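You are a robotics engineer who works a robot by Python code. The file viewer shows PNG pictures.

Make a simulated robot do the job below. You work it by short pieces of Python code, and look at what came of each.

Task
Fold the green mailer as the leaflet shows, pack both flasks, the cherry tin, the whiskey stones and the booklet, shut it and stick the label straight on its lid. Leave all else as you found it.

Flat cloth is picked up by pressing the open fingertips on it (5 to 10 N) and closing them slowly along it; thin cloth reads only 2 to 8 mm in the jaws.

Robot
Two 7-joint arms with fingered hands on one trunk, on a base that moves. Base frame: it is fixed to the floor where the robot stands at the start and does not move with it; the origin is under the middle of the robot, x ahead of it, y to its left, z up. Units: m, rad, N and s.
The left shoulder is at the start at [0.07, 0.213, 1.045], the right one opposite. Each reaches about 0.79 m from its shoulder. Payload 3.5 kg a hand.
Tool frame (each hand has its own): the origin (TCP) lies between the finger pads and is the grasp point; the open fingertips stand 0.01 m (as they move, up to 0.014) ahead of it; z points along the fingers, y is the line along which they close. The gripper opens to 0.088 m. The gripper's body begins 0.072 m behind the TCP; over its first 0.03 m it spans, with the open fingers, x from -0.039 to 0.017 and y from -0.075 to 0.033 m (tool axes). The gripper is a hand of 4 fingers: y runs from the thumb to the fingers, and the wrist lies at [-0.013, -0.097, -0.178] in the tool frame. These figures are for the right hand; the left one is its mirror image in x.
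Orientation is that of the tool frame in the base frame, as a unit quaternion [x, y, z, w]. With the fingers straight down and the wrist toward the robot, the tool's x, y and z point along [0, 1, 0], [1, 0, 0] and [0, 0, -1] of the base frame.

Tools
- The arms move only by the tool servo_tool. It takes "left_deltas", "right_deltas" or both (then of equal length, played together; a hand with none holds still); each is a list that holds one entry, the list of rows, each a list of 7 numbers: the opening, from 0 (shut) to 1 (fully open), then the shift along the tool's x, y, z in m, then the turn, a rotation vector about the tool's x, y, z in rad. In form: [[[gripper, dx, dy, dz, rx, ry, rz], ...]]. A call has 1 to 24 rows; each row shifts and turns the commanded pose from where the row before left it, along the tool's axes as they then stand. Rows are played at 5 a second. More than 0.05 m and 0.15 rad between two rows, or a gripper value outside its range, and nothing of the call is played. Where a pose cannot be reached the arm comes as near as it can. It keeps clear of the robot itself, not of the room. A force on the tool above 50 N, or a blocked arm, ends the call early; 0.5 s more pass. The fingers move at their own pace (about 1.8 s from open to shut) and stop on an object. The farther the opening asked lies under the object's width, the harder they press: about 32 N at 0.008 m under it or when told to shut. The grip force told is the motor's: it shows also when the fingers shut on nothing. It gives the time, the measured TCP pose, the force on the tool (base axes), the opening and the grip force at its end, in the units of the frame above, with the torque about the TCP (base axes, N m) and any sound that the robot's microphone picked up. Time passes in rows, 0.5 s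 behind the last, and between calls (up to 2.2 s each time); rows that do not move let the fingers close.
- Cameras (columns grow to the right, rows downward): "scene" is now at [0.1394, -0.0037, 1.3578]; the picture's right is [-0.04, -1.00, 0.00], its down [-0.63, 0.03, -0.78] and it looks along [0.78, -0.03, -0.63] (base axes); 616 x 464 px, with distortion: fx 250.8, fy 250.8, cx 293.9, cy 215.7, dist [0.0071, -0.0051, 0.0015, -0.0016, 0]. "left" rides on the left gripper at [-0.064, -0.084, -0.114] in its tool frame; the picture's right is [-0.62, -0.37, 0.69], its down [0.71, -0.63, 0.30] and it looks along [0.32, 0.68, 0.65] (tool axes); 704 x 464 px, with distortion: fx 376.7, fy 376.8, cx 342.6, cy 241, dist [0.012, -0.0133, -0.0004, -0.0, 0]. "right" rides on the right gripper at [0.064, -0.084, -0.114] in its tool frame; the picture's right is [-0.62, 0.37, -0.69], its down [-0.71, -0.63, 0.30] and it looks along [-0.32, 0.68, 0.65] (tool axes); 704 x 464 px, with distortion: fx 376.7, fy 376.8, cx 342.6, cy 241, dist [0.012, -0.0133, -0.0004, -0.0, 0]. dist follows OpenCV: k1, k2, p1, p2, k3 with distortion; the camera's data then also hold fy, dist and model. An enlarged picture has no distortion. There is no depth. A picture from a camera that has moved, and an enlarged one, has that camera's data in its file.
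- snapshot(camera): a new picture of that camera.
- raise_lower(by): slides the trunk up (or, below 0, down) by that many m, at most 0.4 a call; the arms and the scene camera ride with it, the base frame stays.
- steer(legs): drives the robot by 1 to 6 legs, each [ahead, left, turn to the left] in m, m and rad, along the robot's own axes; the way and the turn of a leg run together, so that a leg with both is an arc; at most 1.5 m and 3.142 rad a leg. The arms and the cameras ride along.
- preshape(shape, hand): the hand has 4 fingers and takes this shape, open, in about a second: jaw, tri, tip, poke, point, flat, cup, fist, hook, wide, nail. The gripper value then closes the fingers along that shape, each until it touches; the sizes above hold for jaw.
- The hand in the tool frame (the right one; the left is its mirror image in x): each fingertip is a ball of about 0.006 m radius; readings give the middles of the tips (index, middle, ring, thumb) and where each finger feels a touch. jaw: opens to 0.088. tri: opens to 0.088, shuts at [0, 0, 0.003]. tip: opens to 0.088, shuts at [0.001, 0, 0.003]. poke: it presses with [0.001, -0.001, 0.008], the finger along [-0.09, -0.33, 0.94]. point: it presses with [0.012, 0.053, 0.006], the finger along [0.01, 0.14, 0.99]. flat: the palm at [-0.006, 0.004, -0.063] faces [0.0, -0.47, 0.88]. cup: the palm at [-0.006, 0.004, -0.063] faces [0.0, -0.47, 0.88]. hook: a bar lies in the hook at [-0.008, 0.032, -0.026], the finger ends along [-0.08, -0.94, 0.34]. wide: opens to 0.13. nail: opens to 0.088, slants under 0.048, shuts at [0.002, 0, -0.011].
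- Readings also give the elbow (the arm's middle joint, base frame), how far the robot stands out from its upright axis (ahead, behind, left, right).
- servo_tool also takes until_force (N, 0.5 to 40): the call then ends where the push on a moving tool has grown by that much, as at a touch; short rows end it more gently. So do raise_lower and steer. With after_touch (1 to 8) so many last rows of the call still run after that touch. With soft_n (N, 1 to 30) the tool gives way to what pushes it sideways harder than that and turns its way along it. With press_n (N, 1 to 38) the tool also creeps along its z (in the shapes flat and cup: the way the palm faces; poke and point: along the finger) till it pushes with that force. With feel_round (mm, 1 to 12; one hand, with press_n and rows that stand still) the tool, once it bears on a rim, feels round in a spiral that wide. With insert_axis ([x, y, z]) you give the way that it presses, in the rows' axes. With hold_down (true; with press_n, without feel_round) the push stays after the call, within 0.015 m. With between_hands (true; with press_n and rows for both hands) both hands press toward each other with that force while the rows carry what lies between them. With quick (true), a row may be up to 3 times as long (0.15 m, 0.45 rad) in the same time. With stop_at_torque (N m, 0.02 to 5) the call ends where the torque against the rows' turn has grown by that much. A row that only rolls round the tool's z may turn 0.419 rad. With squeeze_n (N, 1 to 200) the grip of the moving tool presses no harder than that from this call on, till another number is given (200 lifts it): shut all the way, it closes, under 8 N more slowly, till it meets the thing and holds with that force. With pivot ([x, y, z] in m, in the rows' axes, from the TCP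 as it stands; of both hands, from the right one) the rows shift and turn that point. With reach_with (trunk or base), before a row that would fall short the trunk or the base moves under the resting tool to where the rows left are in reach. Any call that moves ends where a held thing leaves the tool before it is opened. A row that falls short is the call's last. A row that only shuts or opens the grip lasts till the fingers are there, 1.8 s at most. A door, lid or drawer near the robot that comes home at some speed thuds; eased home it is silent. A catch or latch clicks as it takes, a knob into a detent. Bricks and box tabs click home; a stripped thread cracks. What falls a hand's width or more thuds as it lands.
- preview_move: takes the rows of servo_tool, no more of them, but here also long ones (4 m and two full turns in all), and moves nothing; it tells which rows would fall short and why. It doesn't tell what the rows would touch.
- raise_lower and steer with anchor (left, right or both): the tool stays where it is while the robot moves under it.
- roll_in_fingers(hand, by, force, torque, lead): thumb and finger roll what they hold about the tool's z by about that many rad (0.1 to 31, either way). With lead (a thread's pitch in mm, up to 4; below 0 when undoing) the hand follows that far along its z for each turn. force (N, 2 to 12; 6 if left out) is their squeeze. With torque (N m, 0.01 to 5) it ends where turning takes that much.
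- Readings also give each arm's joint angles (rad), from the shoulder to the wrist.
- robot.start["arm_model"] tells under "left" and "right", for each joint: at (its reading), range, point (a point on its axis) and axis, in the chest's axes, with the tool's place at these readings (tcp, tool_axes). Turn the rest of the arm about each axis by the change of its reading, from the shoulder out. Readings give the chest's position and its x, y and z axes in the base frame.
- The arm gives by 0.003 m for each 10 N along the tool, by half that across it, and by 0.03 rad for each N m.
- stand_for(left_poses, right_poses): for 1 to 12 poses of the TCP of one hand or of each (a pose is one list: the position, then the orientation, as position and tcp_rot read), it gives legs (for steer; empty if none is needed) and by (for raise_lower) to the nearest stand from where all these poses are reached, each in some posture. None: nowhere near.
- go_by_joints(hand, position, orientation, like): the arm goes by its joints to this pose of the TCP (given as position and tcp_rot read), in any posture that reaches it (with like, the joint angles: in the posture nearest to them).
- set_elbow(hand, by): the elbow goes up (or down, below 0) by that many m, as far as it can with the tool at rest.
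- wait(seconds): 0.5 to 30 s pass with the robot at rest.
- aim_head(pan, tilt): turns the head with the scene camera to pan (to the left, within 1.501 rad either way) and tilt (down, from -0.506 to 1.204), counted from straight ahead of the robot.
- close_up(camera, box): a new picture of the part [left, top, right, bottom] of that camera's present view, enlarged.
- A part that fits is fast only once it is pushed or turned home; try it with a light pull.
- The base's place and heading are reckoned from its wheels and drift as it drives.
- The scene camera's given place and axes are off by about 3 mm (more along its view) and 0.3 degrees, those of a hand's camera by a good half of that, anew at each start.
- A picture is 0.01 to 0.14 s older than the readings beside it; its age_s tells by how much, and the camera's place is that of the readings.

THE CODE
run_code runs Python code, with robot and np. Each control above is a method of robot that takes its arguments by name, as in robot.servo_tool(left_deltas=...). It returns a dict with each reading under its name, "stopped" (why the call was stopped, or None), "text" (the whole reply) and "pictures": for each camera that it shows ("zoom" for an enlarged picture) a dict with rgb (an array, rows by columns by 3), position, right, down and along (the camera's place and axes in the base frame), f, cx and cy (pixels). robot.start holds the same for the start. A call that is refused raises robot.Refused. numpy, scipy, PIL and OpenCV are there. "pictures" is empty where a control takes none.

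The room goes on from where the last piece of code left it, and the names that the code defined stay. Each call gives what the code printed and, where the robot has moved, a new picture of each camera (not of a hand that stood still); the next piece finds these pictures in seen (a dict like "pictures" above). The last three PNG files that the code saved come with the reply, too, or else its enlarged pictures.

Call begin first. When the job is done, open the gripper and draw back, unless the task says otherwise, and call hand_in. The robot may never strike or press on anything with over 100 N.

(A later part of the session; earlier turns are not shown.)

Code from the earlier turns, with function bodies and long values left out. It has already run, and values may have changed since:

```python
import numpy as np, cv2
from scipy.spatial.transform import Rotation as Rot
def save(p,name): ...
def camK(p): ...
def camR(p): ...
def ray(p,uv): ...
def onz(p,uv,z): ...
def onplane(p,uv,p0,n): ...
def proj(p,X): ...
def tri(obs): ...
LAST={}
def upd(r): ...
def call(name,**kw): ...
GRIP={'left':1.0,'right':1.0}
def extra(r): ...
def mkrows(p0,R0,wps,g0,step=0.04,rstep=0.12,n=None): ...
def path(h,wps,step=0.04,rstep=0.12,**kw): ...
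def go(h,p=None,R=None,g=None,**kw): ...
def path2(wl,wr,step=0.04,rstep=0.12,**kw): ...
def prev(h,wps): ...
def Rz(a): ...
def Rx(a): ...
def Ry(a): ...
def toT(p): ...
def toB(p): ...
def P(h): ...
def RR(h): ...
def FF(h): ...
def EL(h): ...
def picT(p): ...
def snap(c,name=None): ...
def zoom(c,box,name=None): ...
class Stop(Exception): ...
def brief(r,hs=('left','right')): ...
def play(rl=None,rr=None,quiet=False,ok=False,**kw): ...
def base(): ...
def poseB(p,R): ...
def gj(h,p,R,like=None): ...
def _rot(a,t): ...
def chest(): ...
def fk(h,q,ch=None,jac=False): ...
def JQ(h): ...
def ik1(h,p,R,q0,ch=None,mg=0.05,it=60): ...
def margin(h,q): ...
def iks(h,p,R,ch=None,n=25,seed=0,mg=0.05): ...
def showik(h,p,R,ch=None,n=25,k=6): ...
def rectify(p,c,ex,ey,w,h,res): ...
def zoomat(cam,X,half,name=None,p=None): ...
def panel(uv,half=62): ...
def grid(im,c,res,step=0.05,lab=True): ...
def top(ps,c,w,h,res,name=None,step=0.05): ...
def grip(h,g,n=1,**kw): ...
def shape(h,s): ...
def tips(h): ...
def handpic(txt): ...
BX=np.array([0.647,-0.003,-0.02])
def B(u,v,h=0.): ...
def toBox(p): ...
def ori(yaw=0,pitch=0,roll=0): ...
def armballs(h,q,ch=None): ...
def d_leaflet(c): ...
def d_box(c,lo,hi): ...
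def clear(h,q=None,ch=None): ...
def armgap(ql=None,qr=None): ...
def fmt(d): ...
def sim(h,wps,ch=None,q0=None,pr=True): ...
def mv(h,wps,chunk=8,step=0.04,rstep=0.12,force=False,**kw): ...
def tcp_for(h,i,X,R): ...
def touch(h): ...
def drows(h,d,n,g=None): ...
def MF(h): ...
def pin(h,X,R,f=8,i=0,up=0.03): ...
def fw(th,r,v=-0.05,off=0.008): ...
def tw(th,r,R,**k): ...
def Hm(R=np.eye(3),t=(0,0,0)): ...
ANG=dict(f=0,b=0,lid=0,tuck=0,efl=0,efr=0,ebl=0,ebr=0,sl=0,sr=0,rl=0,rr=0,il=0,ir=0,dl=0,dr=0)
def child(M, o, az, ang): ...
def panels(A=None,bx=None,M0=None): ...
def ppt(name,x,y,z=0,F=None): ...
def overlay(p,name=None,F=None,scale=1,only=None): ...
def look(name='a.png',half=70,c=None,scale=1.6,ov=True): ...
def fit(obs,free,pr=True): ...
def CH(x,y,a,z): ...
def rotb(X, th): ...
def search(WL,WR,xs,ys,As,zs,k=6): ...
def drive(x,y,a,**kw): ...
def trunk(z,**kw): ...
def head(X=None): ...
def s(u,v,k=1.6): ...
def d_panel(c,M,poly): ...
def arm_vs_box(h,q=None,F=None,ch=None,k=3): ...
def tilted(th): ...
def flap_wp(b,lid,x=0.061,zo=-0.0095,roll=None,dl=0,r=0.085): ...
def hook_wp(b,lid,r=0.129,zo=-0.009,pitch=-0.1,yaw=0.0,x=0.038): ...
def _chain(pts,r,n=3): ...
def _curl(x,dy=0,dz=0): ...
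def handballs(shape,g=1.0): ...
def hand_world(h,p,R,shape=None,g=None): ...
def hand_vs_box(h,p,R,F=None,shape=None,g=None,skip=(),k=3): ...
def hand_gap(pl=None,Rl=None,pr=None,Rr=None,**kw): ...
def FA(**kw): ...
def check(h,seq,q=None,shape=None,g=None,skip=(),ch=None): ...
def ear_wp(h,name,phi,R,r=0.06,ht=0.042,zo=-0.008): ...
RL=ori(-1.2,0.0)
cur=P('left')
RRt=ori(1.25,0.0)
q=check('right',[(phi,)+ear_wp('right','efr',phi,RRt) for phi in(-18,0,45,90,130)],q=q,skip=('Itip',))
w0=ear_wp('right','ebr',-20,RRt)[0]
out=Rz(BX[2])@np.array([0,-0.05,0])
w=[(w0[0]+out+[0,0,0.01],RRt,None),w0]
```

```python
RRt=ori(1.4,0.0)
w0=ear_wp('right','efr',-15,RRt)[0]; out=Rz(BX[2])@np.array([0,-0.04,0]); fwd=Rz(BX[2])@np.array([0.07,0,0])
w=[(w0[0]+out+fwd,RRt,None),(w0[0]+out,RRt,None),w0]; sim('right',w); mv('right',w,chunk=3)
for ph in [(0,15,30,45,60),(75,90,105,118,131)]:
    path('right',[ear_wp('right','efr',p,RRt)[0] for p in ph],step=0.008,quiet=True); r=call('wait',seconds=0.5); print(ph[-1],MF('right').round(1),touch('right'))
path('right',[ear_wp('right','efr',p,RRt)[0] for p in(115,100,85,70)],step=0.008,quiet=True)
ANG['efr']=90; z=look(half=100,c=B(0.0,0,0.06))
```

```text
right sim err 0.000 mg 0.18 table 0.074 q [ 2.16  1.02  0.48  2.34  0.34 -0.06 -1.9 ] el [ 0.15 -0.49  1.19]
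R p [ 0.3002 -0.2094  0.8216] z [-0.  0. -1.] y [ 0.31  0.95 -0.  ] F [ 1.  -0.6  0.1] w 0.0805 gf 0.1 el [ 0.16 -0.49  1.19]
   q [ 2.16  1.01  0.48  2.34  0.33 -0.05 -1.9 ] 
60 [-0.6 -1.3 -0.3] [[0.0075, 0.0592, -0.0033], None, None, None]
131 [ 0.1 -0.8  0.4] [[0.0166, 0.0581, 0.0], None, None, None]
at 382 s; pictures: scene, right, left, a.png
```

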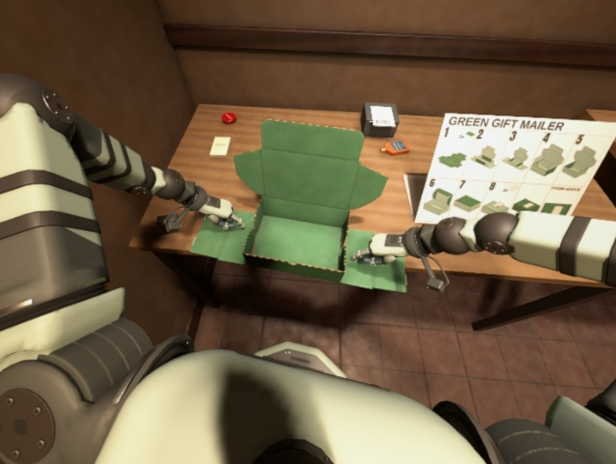

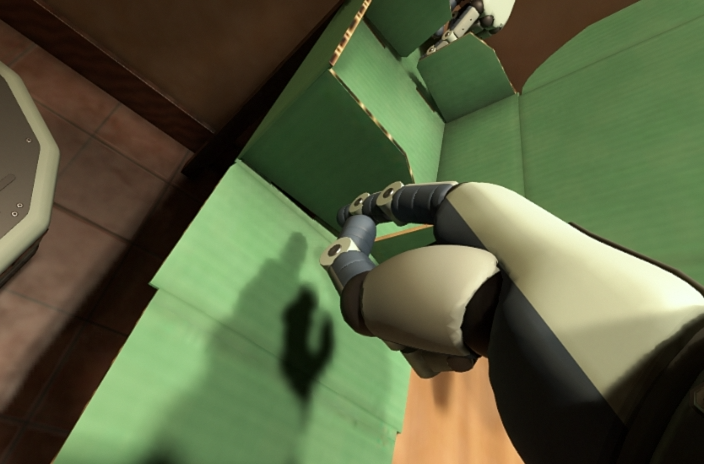

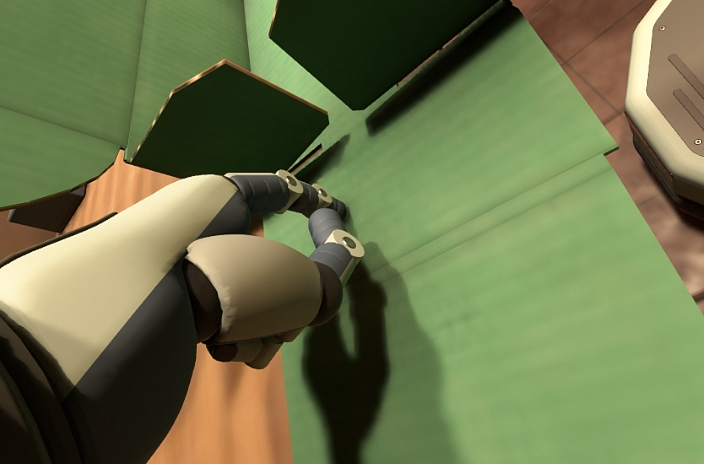

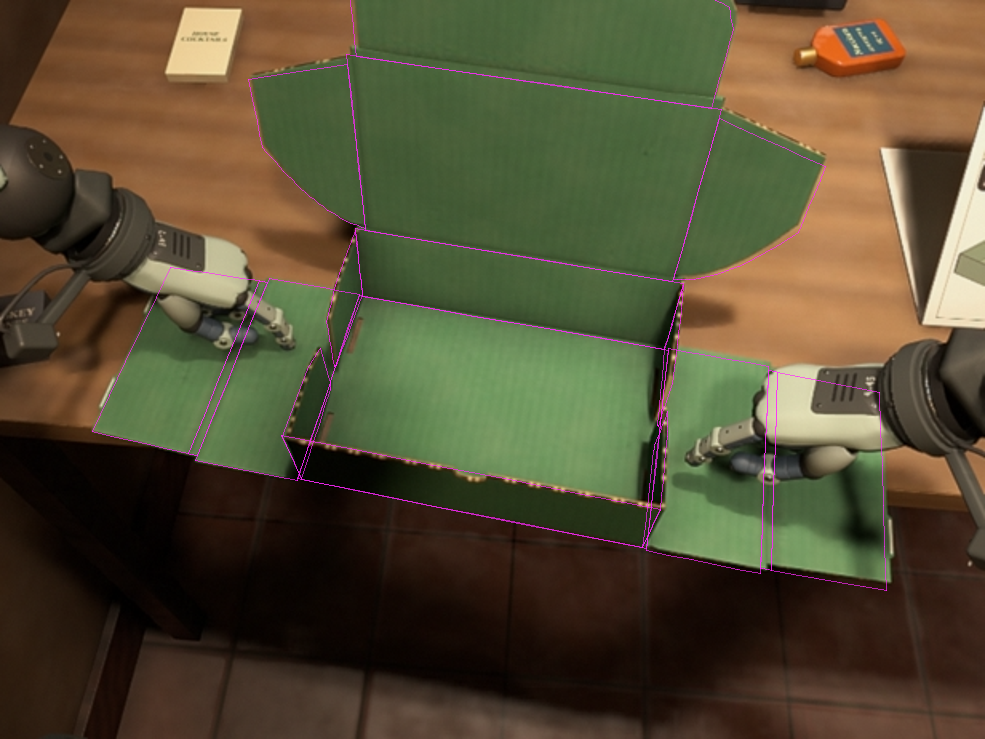

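```python
path2([(P('left')+[0,0.005,0.02],None,None),(P('left')+[0,0.03,0.11],None,None)],[(P('right')+[0,-0.03,0.02],None,None),(P('right')+[0,-0.09,0.06],None,None)],step=0.02)
drive(-0.07,0.008,-0.15); head()
shape('left','jaw'); grip('left',0.0,quiet=True,squeeze_n=12); shape('right','nail'); grip('right',0.5,quiet=True)
z=look(half=100,c=B(0.0,0,0.06))
```

```text
L p [0.4814 0.2495 0.8961] z [-0.02  0.1  -0.99] y [ 0.22 -0.97 -0.1 ] F [-0.9 -0.8  0.2] w 0.0808 gf 0.1 el [0.29 0.32 1.31]
R p [ 0.3821 -0.2828  0.8856] z [-0.  0. -1.] y [ 0.3   0.95 -0.  ] F [-0.1  0.8 -0.5] w 0.0001 gf 0.0 el [ 0.14 -0.48  1.22]
base [-0.0694  0.0089 -0.149 ] None []
at 394 s; pictures: scene, right, left, a.png
```

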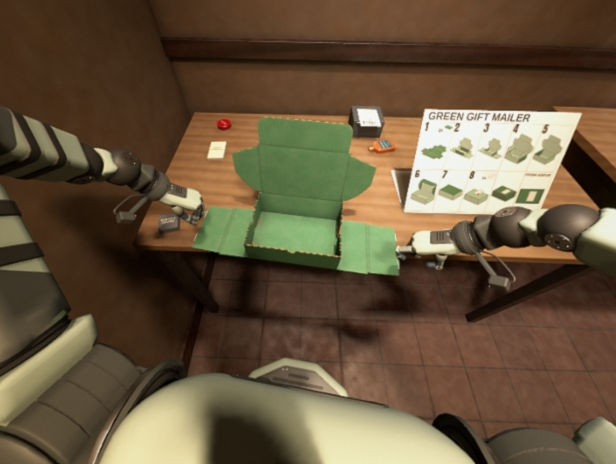

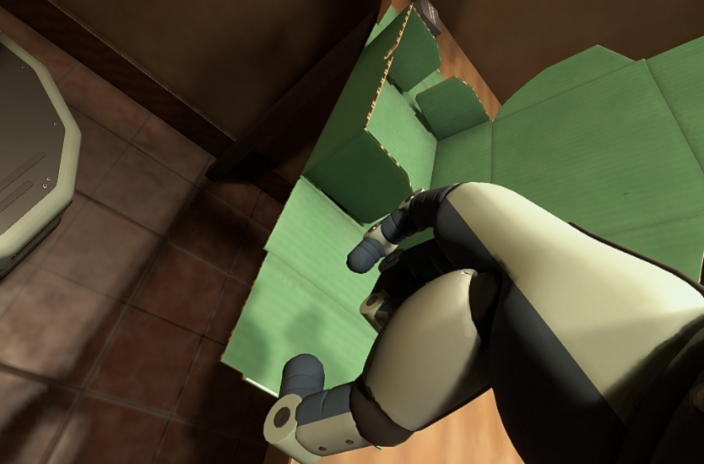

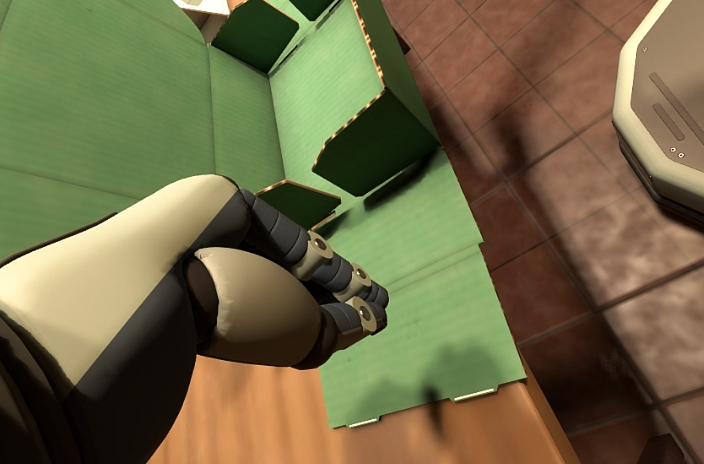

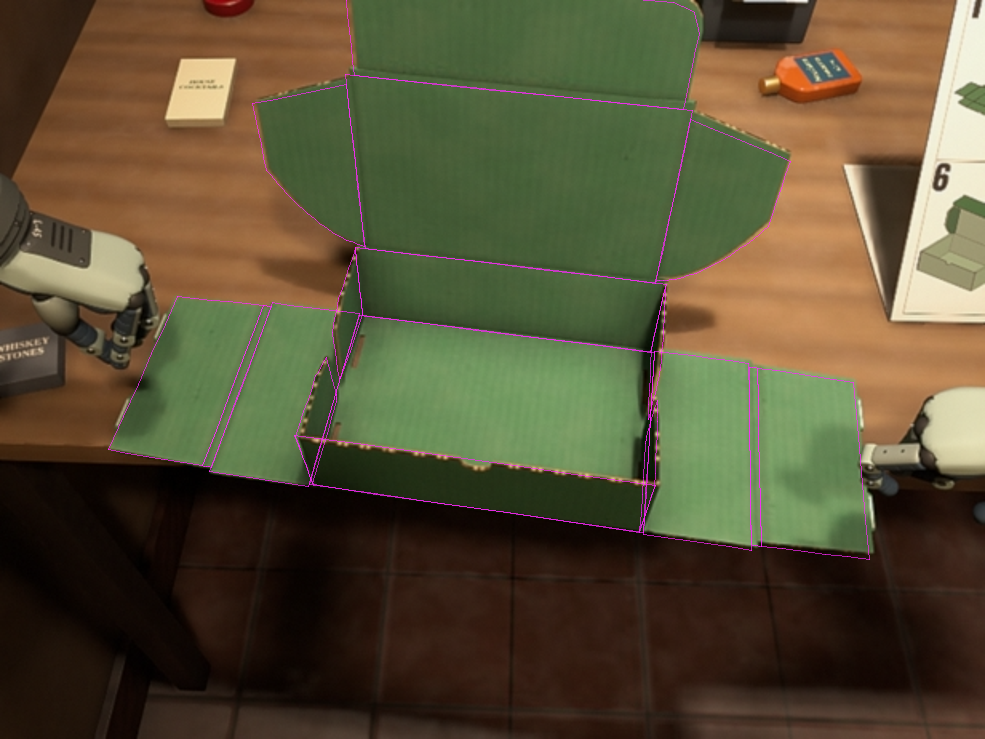

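```python
BX[2]=-0.137
RL=ori(-0.9,0.0)
mv('left',[(B(0.0,0.18,0.14),RL,None),(B(0.0,0.06,0.13),RL,None),(B(0.003,0.06,0.04),RL,None)])
print(hand_vs_box('left',B(0.003,0.06,0.009),RL,k=5))
go('left',B(0.003,0.06,0.013),step=0.01,quiet=True); grip('left',0.0,n=6,press_n=20,hold_down=True)
thr=np.array(LAST['right_fingertips'][3])
def side_wp(h,so,rg,x=0.072,u=-0.043,zo=-0.008,pitch=0.4,dyaw=0.0):
    n=h[0]; F=FA(**{'s'+n:so,'r'+n:rg/2,'i'+n:rg/2}); sg=1 if n=='r' else -1
    R=ori(sg*(1.57-dyaw),pitch); return (ppt('i'+n,x,sg*u,zo,F=F)-R@np.array(LAST[h+'_fingertips'][3]),R,None),F
SEQ=[(0,0,.095,.45),(0,0,.072,.45),(15,12,.072,.4),(30,14,.070,.4),(50,14,.066,.3),(70,14,.066,.2),(90,16,.066,.1),(90,40,.066,.1),(90,65,.066,.05),(90,90,.066,0),(90,110,.066,0)]
q=check('right',[((a,b),)+side_wp('right',a,b,x,pitch=p) for a,b,x,p in SEQ],skip=('Ttip',))
```

```text
L p [0.4485 0.0628 0.8231] z [ 0.    0.01 -1.  ] y [ 0.51 -0.86 -0.  ] F [-0.8 -0.  -0.1] w 0.0002 gf 11.6 el [0.29 0.23 1.26]
   q [ 2.18  0.23  0.1   1.87 -0.34  0.04 -1.01] table 0.075
base-Itip:-1 efl-W0:26 ebl-P12:32 b-R3:38 f-C:38
L p [0.4477 0.0624 0.7922] z [ 0.01 -0.   -1.  ] y [ 0.51 -0.86  0.01] F [-3.6  4.5 19.2] w 0.0002 gf 11.5 el [0.3  0.23 1.23]
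(0, 0) e0 mg0.95 el [ 0.13 -0.46  1.1 ]  | ir-Itip:8 rr-I6:36 sr-I6:42 | I0/I3:275
(0, 0) e0 mg0.96 el [ 0.14 -0.45  1.1 ]  | ir-T8:1 rr-I8:18 sr-I8:24 | I0/I3:253
(15, 12) e0 mg0.92 el [ 0.13 -0.46  1.14]  | ir-T8:4 rr-Itip:42 sr-Itip:46 | I0/I6:240
(30, 14) e0 mg0.84 el [ 0.13 -0.46  1.16]  | ir-T8:5 rr-Itip:56 sr-Itip:61 | I0/I6:224
(50, 14) e0 mg0.74 el [ 0.14 -0.44  1.19]  | ir-T8:6 rr-T8:62 efr-Itip:66 | P00/I6:192
(70, 14) e0 mg0.70 el [ 0.16 -0.41  1.22]  | ir-T8:7 rr-T8:61 sr-T8:68 | P00/I6:155
(90, 16) e0 mg0.73 el [ 0.19 -0.37  1.23]  | ir-T8:7 rr-T8:59 sr-T8:66 | P01/I6:110
(90, 40) e0 mg0.76 el [ 0.21 -0.35  1.23]  | ir-T8:6 rr-T6:54 sr-T6:61 | P01/I6:84
(90, 65) e0 mg0.71 el [ 0.22 -0.32  1.22]  | ir-T8:4 rr-T6:47 f-T8:48 | P01/I6:56
(90, 90) e0 mg0.63 el [ 0.24 -0.3   1.21]  | ir-T8:2 f-T8:33 rr-T6:42 | P02/I3:39
(90, 110) e0 mg0.62 el [ 0.24 -0.3   1.19]  | ir-T6:-1 f-I4:30 rr-T6:40 | P00/R3:35
at 400 s; pictures: scene, left
```

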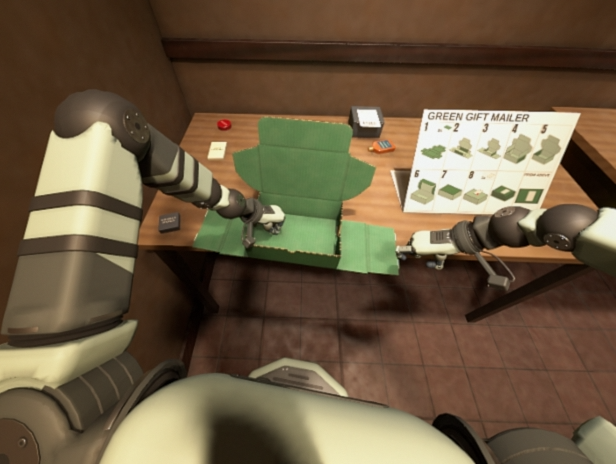

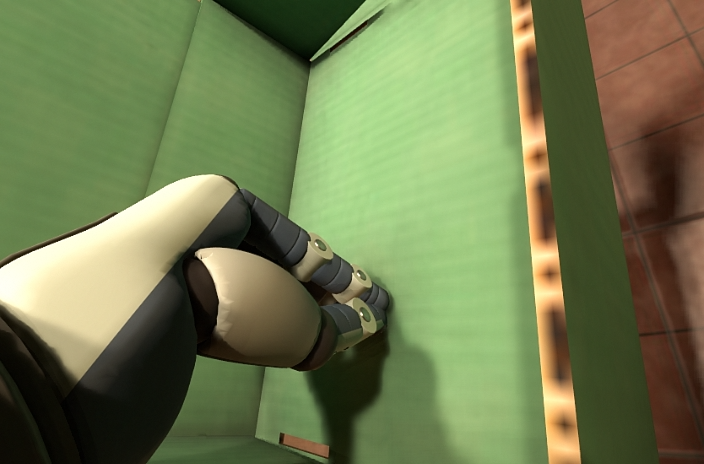

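```python
w0=side_wp('right',0,0,.097,zo=-0.010,pitch=.45)[0]
mv('right',[(w0[0]+[0,0,0.05],w0[1],None),w0])
path('right',[side_wp('right',0,0,.072,zo=-0.010,pitch=.45)[0]],step=0.006,quiet=True); print(touch('right'))
for grp in [[(5,6,.072,.45),(15,12,.072,.4),(30,14,.070,.4)],[(40,14,.068,.35),(50,14,.066,.3),(60,14,.066,.25),(70,14,.066,.2)],[(80,14,.066,.15),(90,16,.066,.1)]]:
    path('right',[side_wp('right',a,b,x,pitch=p)[0] for a,b,x,p in grp],step=0.008,quiet=True); r=call('wait',seconds=0.5); print(grp[-1],MF('right').round(1),touch('right'),MF('left').round(1))
    ANG.update(sr=grp[-1][0],rr=grp[-1][1]/2,ir=grp[-1][1]/2)
    if touch('right') is None: break
z=look(half=70,c=B(0.0,-0.08,0.08))
```

```text
R p [ 0.3555 -0.2629  0.7752] z [ 0.06  0.43 -0.9 ] y [0.12 0.89 0.43] F [0.5 0.2 0.1] w 0.0437 gf 0.1 el [ 0.14 -0.46  1.1 ]
   q [ 1.58  0.9   0.72  1.4  -0.18 -0.95 -2.06] table 0.035
[None, None, None, [-0.0032, -0.0366, -0.0247]]
(30, 14, 0.07, 0.4) [-0.3 -0.8 -1.3] [None, None, None, [0.0005, -0.0229, -0.0145]] [-3.8  3.1 20.8]
(70, 14, 0.066, 0.2) [-0.6 -0.7 -0.3] [None, None, None, [0.0006, -0.0229, -0.0105]] [-3.1  2.9 20.2]
(90, 16, 0.066, 0.1) [-1.  -0.7  0.4] [None, None, None, [-0.0022, -0.0245, -0.0047]] [-3.3  2.7 20.6]
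at 414 s; pictures: scene, right, a.png
```

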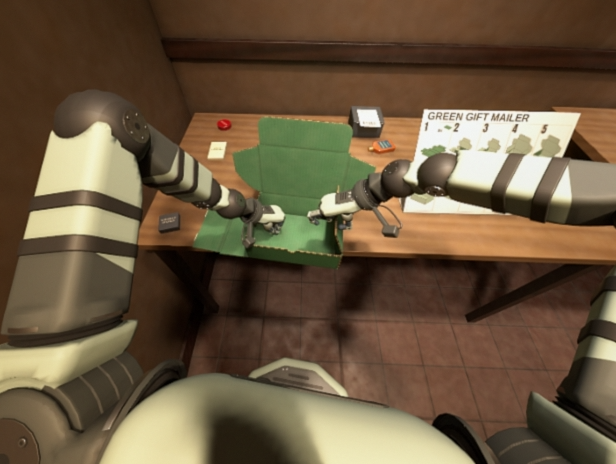

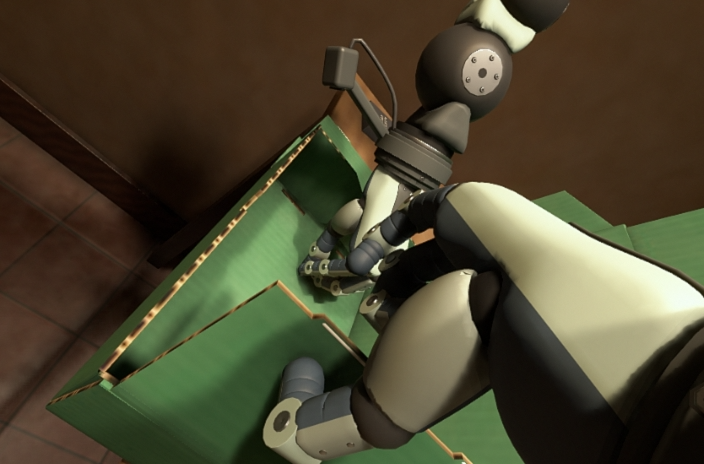

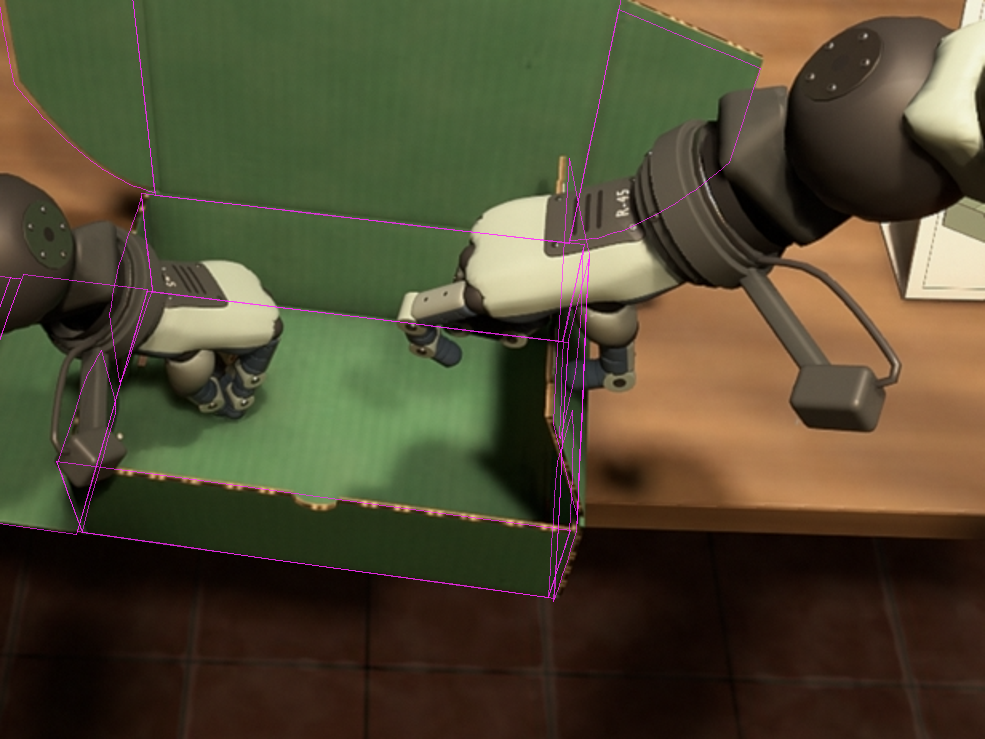

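```python
for grp in [[(90,28,.066,.1),(90,40,.066,.1),(90,52,.066,.08),(90,65,.066,.05)],[(90,78,.066,.02),(90,90,.066,0)]]:
    path('right',[side_wp('right',a,b,x,pitch=p)[0] for a,b,x,p in grp],step=0.008,quiet=True); r=call('wait',seconds=0.5); print(grp[-1],MF('right').round(1),touch('right'),MF('left').round(1))
    ANG.update(sr=grp[-1][0],rr=grp[-1][1]/2,ir=grp[-1][1]/2)
    if touch('right') is None: break
z=look(half=50,c=B(-0.01,-0.10,0.06)); zoomat('right',B(-0.075,-0.11,0.07),90,'b.png');
```

```text
(90, 65, 0.066, 0.05) [ 0.2 -0.4  1.9] [None, None, None, [-0.003, -0.0251, -0.0042]] [-3.3  2.  20.6]
(90, 90, 0.066, 0) [-0.4 -0.   1.5] [None, None, None, [-0.0032, -0.0251, -0.0044]] [-2.9  1.8 20.2]
at 419 s; pictures: scene, right, a.png, b.png
```

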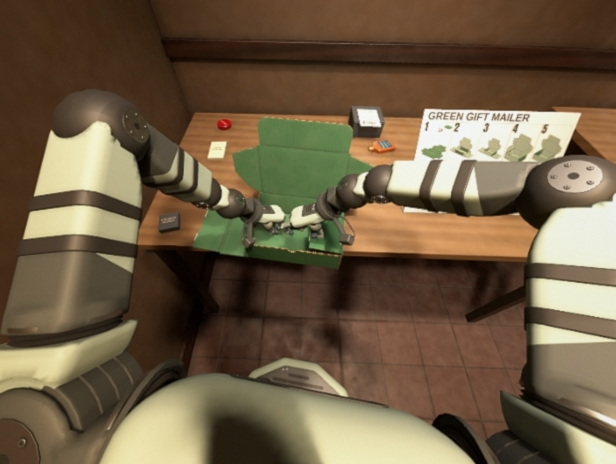

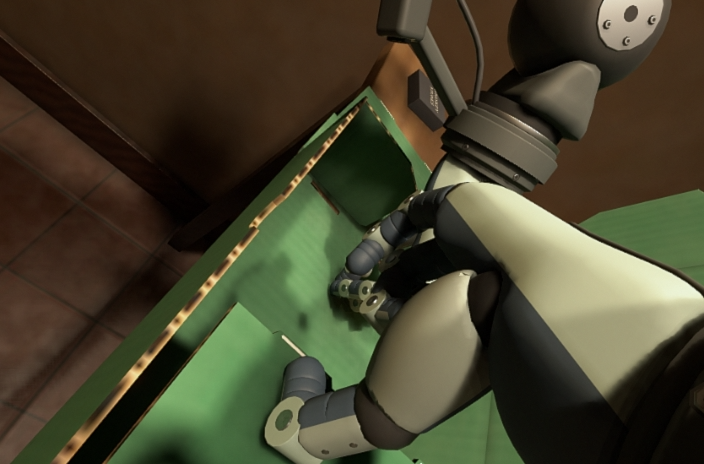

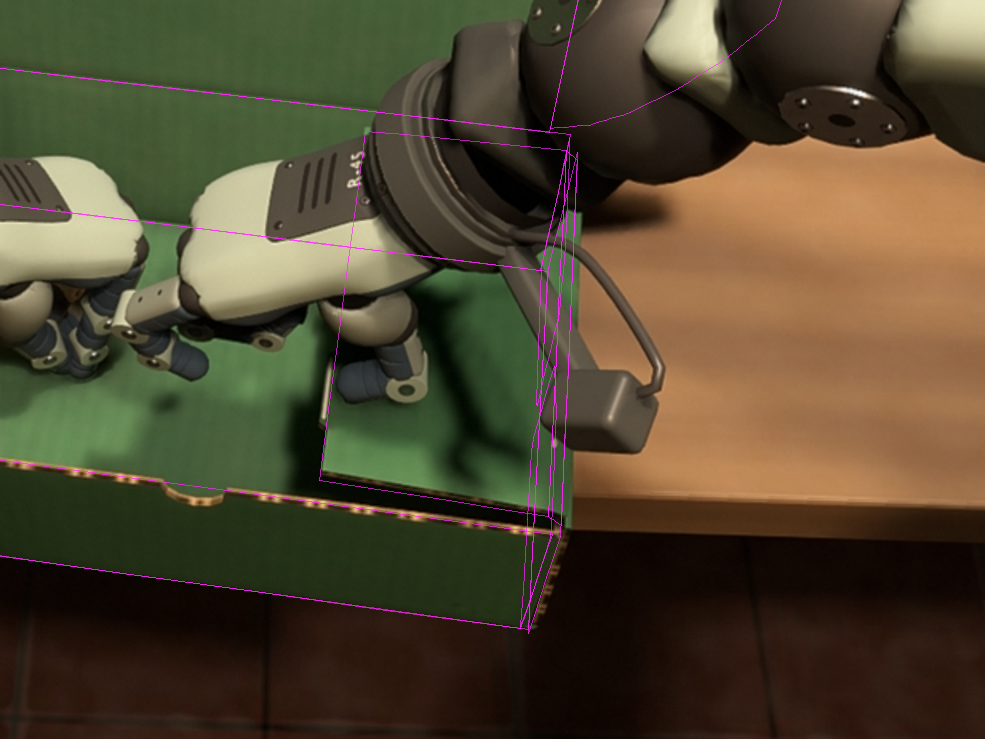

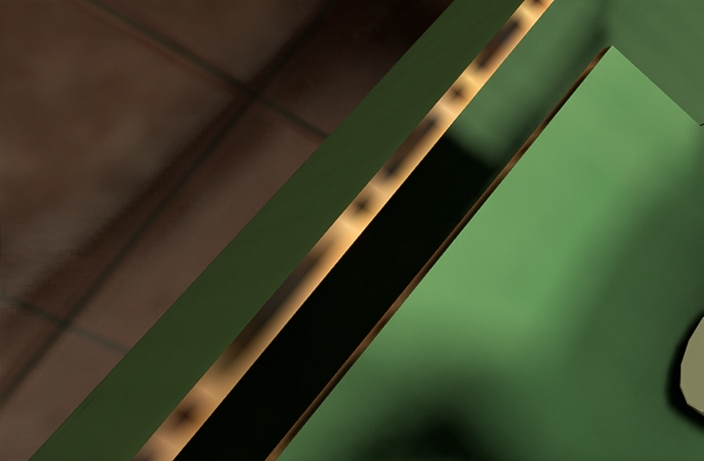

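```python
SEQ=[(89,102,.066,-0.05),(88,114,.066,-0.15),(87,124,.066,-0.25)]
check('right',[((a,b),)+side_wp('right',a,b,x,pitch=p) for a,b,x,p in SEQ],skip=('Ttip',))
path('right',[side_wp('right',a,b,x,pitch=p)[0] for a,b,x,p in SEQ],step=0.006,quiet=True); r=call('wait',seconds=0.5); print(MF('right').round(1),touch('right'),MF('left').round(1))
ANG.update(sr=87,rr=62,ir=62); z1=look('b.png',half=50,c=B(-0.01,-0.10,0.06))
BK=[(88,105,.066,-0.1),(85,90,.066,0),(78,78,.066,0.05),(70,68,.068,0.1),(63,58,.068,0.1),(58,45,.07,0.1)]
for a,b,x,p in BK:
    path('right',[side_wp('right',a,b,x,pitch=p)[0]],step=0.008,quiet=True); print(a,b,touch('right'))
ANG.update(sr=60,rr=33,ir=33); z=look(half=50,c=B(-0.01,-0.12,0.06))
```

```text
(89, 102) e0 mg0.60 el [ 0.24 -0.29  1.2 ]  | ir-T8:0 f-I4:32 rr-T6:42 | P00/R3:34
(88, 114) e0 mg0.53 el [ 0.25 -0.27  1.2 ]  | ir-T6:1 f-I2:28 efr-T6:41 | P00/R2:33
(87, 124) e0 mg0.45 el [ 0.25 -0.25  1.2 ]  | ir-T6:0 f-I1:26 base-I8:30 | P00/R0:31
[0.8 0.1 1.6] [None, None, None, [-0.0026, -0.0322, -0.0056]] [-3.   1.5 20.3]
88 105 [None, None, None, [-0.0031, -0.0252, -0.0047]]
85 90 [None, None, None, [-0.0022, -0.0254, -0.0046]]
78 78 None
70 68 None
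63 58 None
58 45 None
at 429 s; pictures: scene, right, b.png, a.png
```

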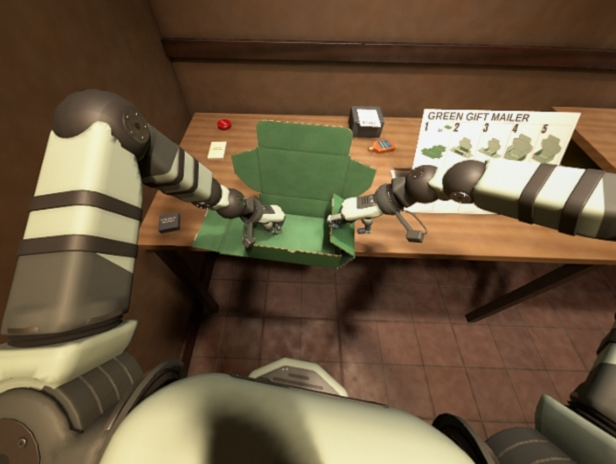

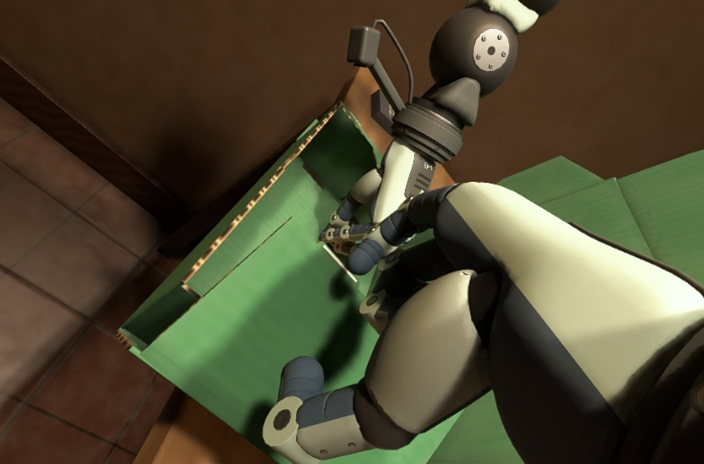

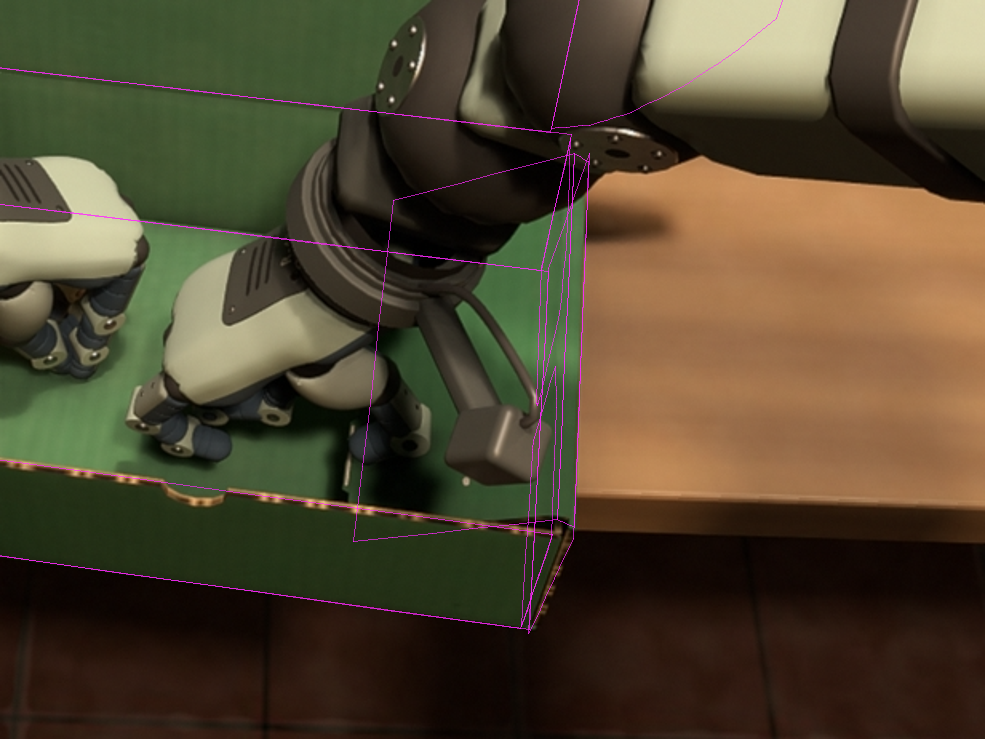

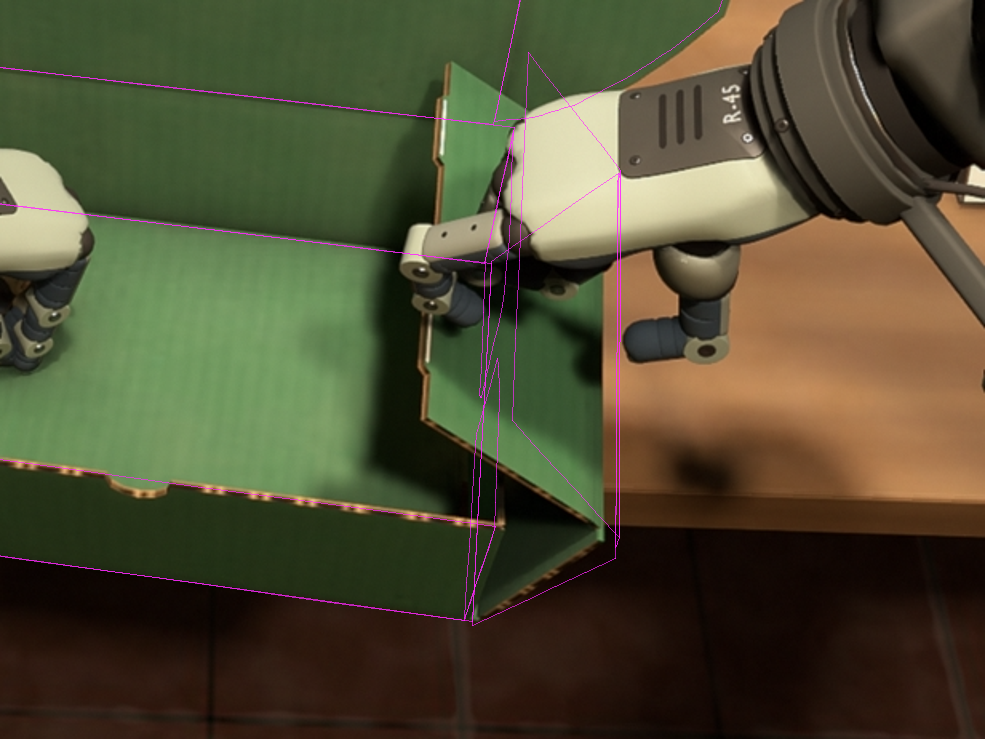

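```python
fit([(z,s(424,420),'ir',(.076,-.076)),(z,s(448,63),'ir',(.076,.076)),(z,s(602,541),'sr',(.077,-.082)),(z,s(477,619),'sr',(0,-.082)),(z,s(150,493),'f',(.067,0))],['x','y','sr','ir'])
mv('right',[(P('right')+[0,0,0.05],None,None)])
shape('right','jaw'); grip('right',0.0,quiet=True,squeeze_n=12)
go('left',P('left')+[0,0,0.02],quiet=True,step=0.01)
mv('left',[(B(0.0,0.06,0.12),None,None),(B(0.03,0.2,0.12),ori(-0.3,0.1),None)])
shape('left','poke')
Rp=ori(0.25,0.0)
print(hand_vs_box('right',B(0.005,-0.01,0.009),Rp,k=5))
mv('right',[(B(-0.005,-0.06,0.19),ori(0.8,0),None),(B(0.0,-0.01,0.16),Rp,None),(B(0.005,-0.01,0.04),Rp,None)])
go('right',B(0.005,-0.01,0.013),step=0.01,quiet=True); grip('right',0.0,n=5,press_n=3,hold_down=True)
RL=ori(0.0,0.15)
print(hand_vs_box('left',B(0.098,0.25,0.005),RL,k=5))
mv('left',[(B(0.098,0.25,0.08),RL,None),(B(0.098,0.25,0.02),RL,None)])
```

```text
BX [ 0.4385 -0.001  -0.137 ] {'sr': np.float64(69.3), 'ir': np.float64(43.2)} res mm [1.2 1.  1.3 2.7 2.8]
R p [ 0.3783 -0.1183  0.966 ] z [ 0.02  0.1  -1.  ] y [0.14 0.99 0.1 ] F [-0.4  0.6 -0.1] w 0.0438 gf 0.0 el [ 0.16 -0.4   1.25]
   q [ 2.21  0.61  0.84  1.83  0.3  -0.61 -1.61] 
L p [0.4955 0.1913 0.9038] z [ 0.09 -0.05 -0.99] y [ 0.9  -0.42  0.1 ] F [-0.2 -0.2  0.2] w 0.0002 gf 12.6 el [0.23 0.3  1.31]
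   q [ 2.49  0.42 -0.1   2.   -0.2   0.17 -0.69] 
base-Itip:-1 ir-W0:18 f-W0:30 b-R3:38 lid-R0:46
R p [ 0.4405 -0.0106  0.8255] z [-0.01 -0.   -1.  ] y [ 0.99  0.11 -0.01] F [-0.2 -0.4 -0.8] w 0.0 gf 12.2 el [ 0.25 -0.21  1.21]
   q [ 1.95 -0.09  0.89  1.67  0.77  0.33 -0.08] table 0.076
R p [ 0.4426 -0.0118  0.7932] z [-0.  0. -1.] y [ 0.99  0.11 -0.  ] F [ 1.5 -0.5  3.6] w 0.0 gf 11.9 el [ 0.26 -0.2   1.18]
il-Itip:13 rl-T6:35 sl-T6:41 efl-C:57 ebl-C:59
L p [0.5689 0.2356 0.8017] z [ 0.15 -0.02 -0.99] y [ 0.98 -0.13  0.15] F [ 0.3 -0.2  0.4] w 0.0002 gf 0.0 el [0.3  0.29 1.22]
   q [ 2.06  0.42  0.    1.64 -0.13  0.36 -0.43] table 0.056
at 449 s; pictures: scene, right, left
```

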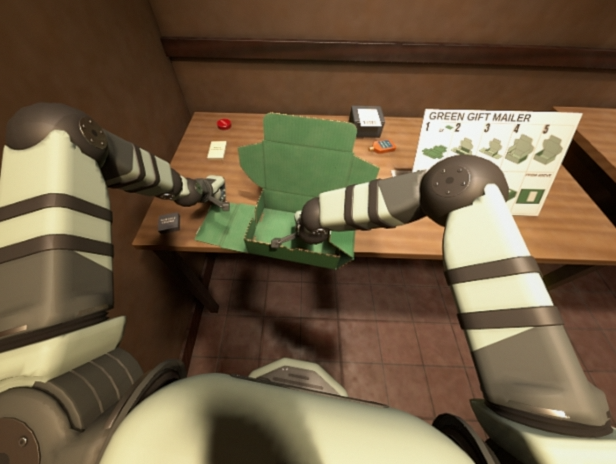

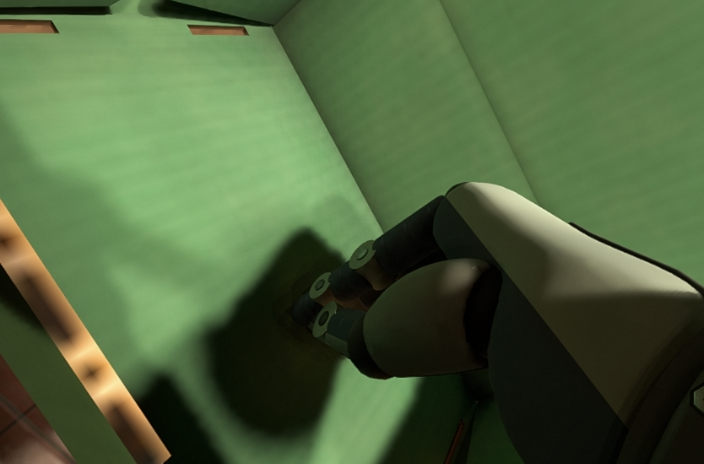

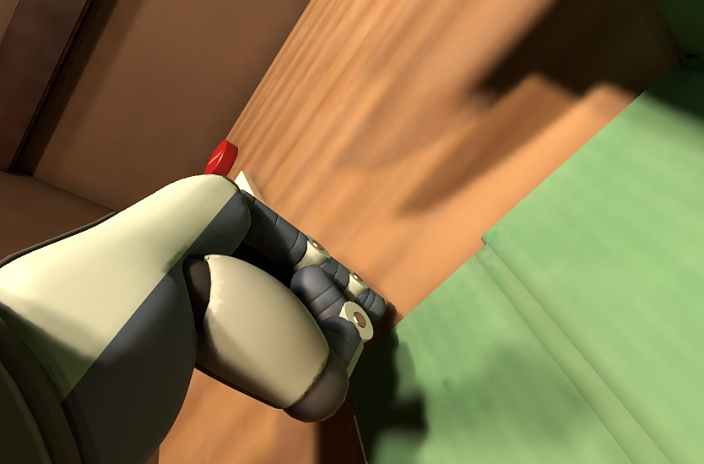

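```python
z=look(half=100,c=B(0.0,0.03,0.06))
```

```text
at 449 s; pictures: a.png
```

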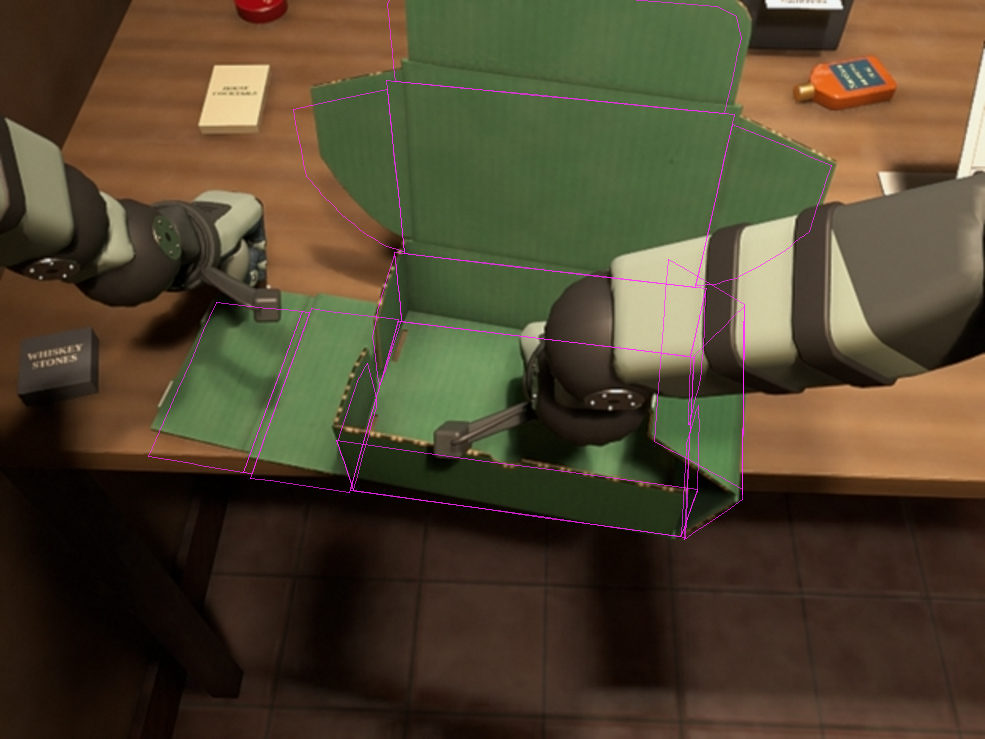

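```python
fit([(z,s(152,429),'il',(.076,.076)),(z,s(335,427),'f',(.0785,-.122)),(z,s(403,240),'b',(.078,.122)),(z,s(402,62),'lid',(.159,.114)),(z,s(742,106),'lid',(.159,-.114)),(z,s(681,538),'sr',(0,-.082)),(z,s(408,313),'b',(0,.122))],['x','y','yaw','b','lid'])
lib15=r'''
def hand_min(h,p,R,F=None,shape=None,g=None):
    t=hand_vs_box(h,p,R,F,shape,g,k=1); return float(t.split(':')[1]),t
def path_min(h,wps,F=None):
    p,R=P(h),RR(h); best=(999,''); g=GRIP[h]; F=panels() if F is None else F; bg=(999,'')
    for w in wps:
        p1=p if w[0] is None else np.array(w[0]); R1=R if w[1] is None else w[1]; g=g if w[2] is None else w[2]; rv=Rot.from_matrix(R.T@R1).as_rotvec()
        k=max(1,int(np.linalg.norm(p1-p)/0.012)+1,int(np.linalg.norm(rv)/0.08)+1)
        for t in np.arange(1,k+1)/k:
            a,A=p+(p1-p)*t,R@Rot.from_rotvec(rv*t).as_matrix()
            best=min(best,hand_min(h,a,A,F,None,g)); gp=hand_gap(pl=a,Rl=A) if h=='left' else hand_gap(pr=a,Rr=A); bg=min(bg,(float(gp.split(':')[1]),gp))
        p,R=p1,R1
    return best,bg
def fm(h,wps,lim=5,**kw):
    b,g=path_min(h,wps)
    if b[0]<lim or g[0]<10: print('would touch',b,g); raise Stop('box')
    kw.setdefault('chunk',6); r=mv(h,wps,**kw); print('   min',b[1],g[1]); return r
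'''
open('lib15.py','w').write(lib15); exec(lib15)
RL=ori(0.1,0.15)
fm('left',[(B(0.096,0.25,0.018),RL,None)])
go('left',P('left')+[0,0,-0.025],step=0.002,until_force=2,quiet=True); print(tips('left')[0])
old=BX.copy(); wps=[]
for a in np.linspace(old[2],0.02,5):
    BX[2]=a; X=B(0.081,0.25,0); X[2]=P('left')[2]+0.0003; wps.append((X,None,None))
path('left',wps,step=0.005)
go('left',P('left')+[0.008,0,0.03],quiet=True)
z=look(half=100,c=B(0.0,0.03,0.06))
```

```text
BX [ 0.4443 -0.0011 -0.1885] {'b': np.float64(81.4), 'lid': np.float64(0.9)} res mm [3.4 1.6 0.8 1.1 0.4 2.3 2. ]
L p [0.5852 0.2247 0.7996] z [ 0.14 -0.01 -0.99] y [ 0.99 -0.09  0.15] F [ 0.2 -0.7  1.2] w 0.0002 gf 0.0 el [0.31 0.28 1.21]
   q [ 2.02  0.38  0.05  1.57 -0.04  0.33 -0.34] table 0.054
   min il-Itip:12 C/C:140
L p [0.5867 0.2249 0.7892] z [ 0.14 -0.01 -0.99] y [ 0.99 -0.09  0.15] F [-0.9  1.5  1.2] w 0.0002 gf 0.0 el [0.31 0.27 1.2 ]
  !! stopped in row 9 (left hand): the force on the tool changed by as much as was asked; the commanded pose now lies on the row's line, as far along as the tool got []
[0.5874 0.2223 0.7872]
L p [0.5186 0.2498 0.7898] z [ 0.14 -0.01 -0.99] y [ 0.99 -0.09  0.15] F [ 0.3 -1.   1.8] w 0.0002 gf 0.0 el [0.29 0.3  1.22]
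at 457 s; pictures: scene, left, a.png
```

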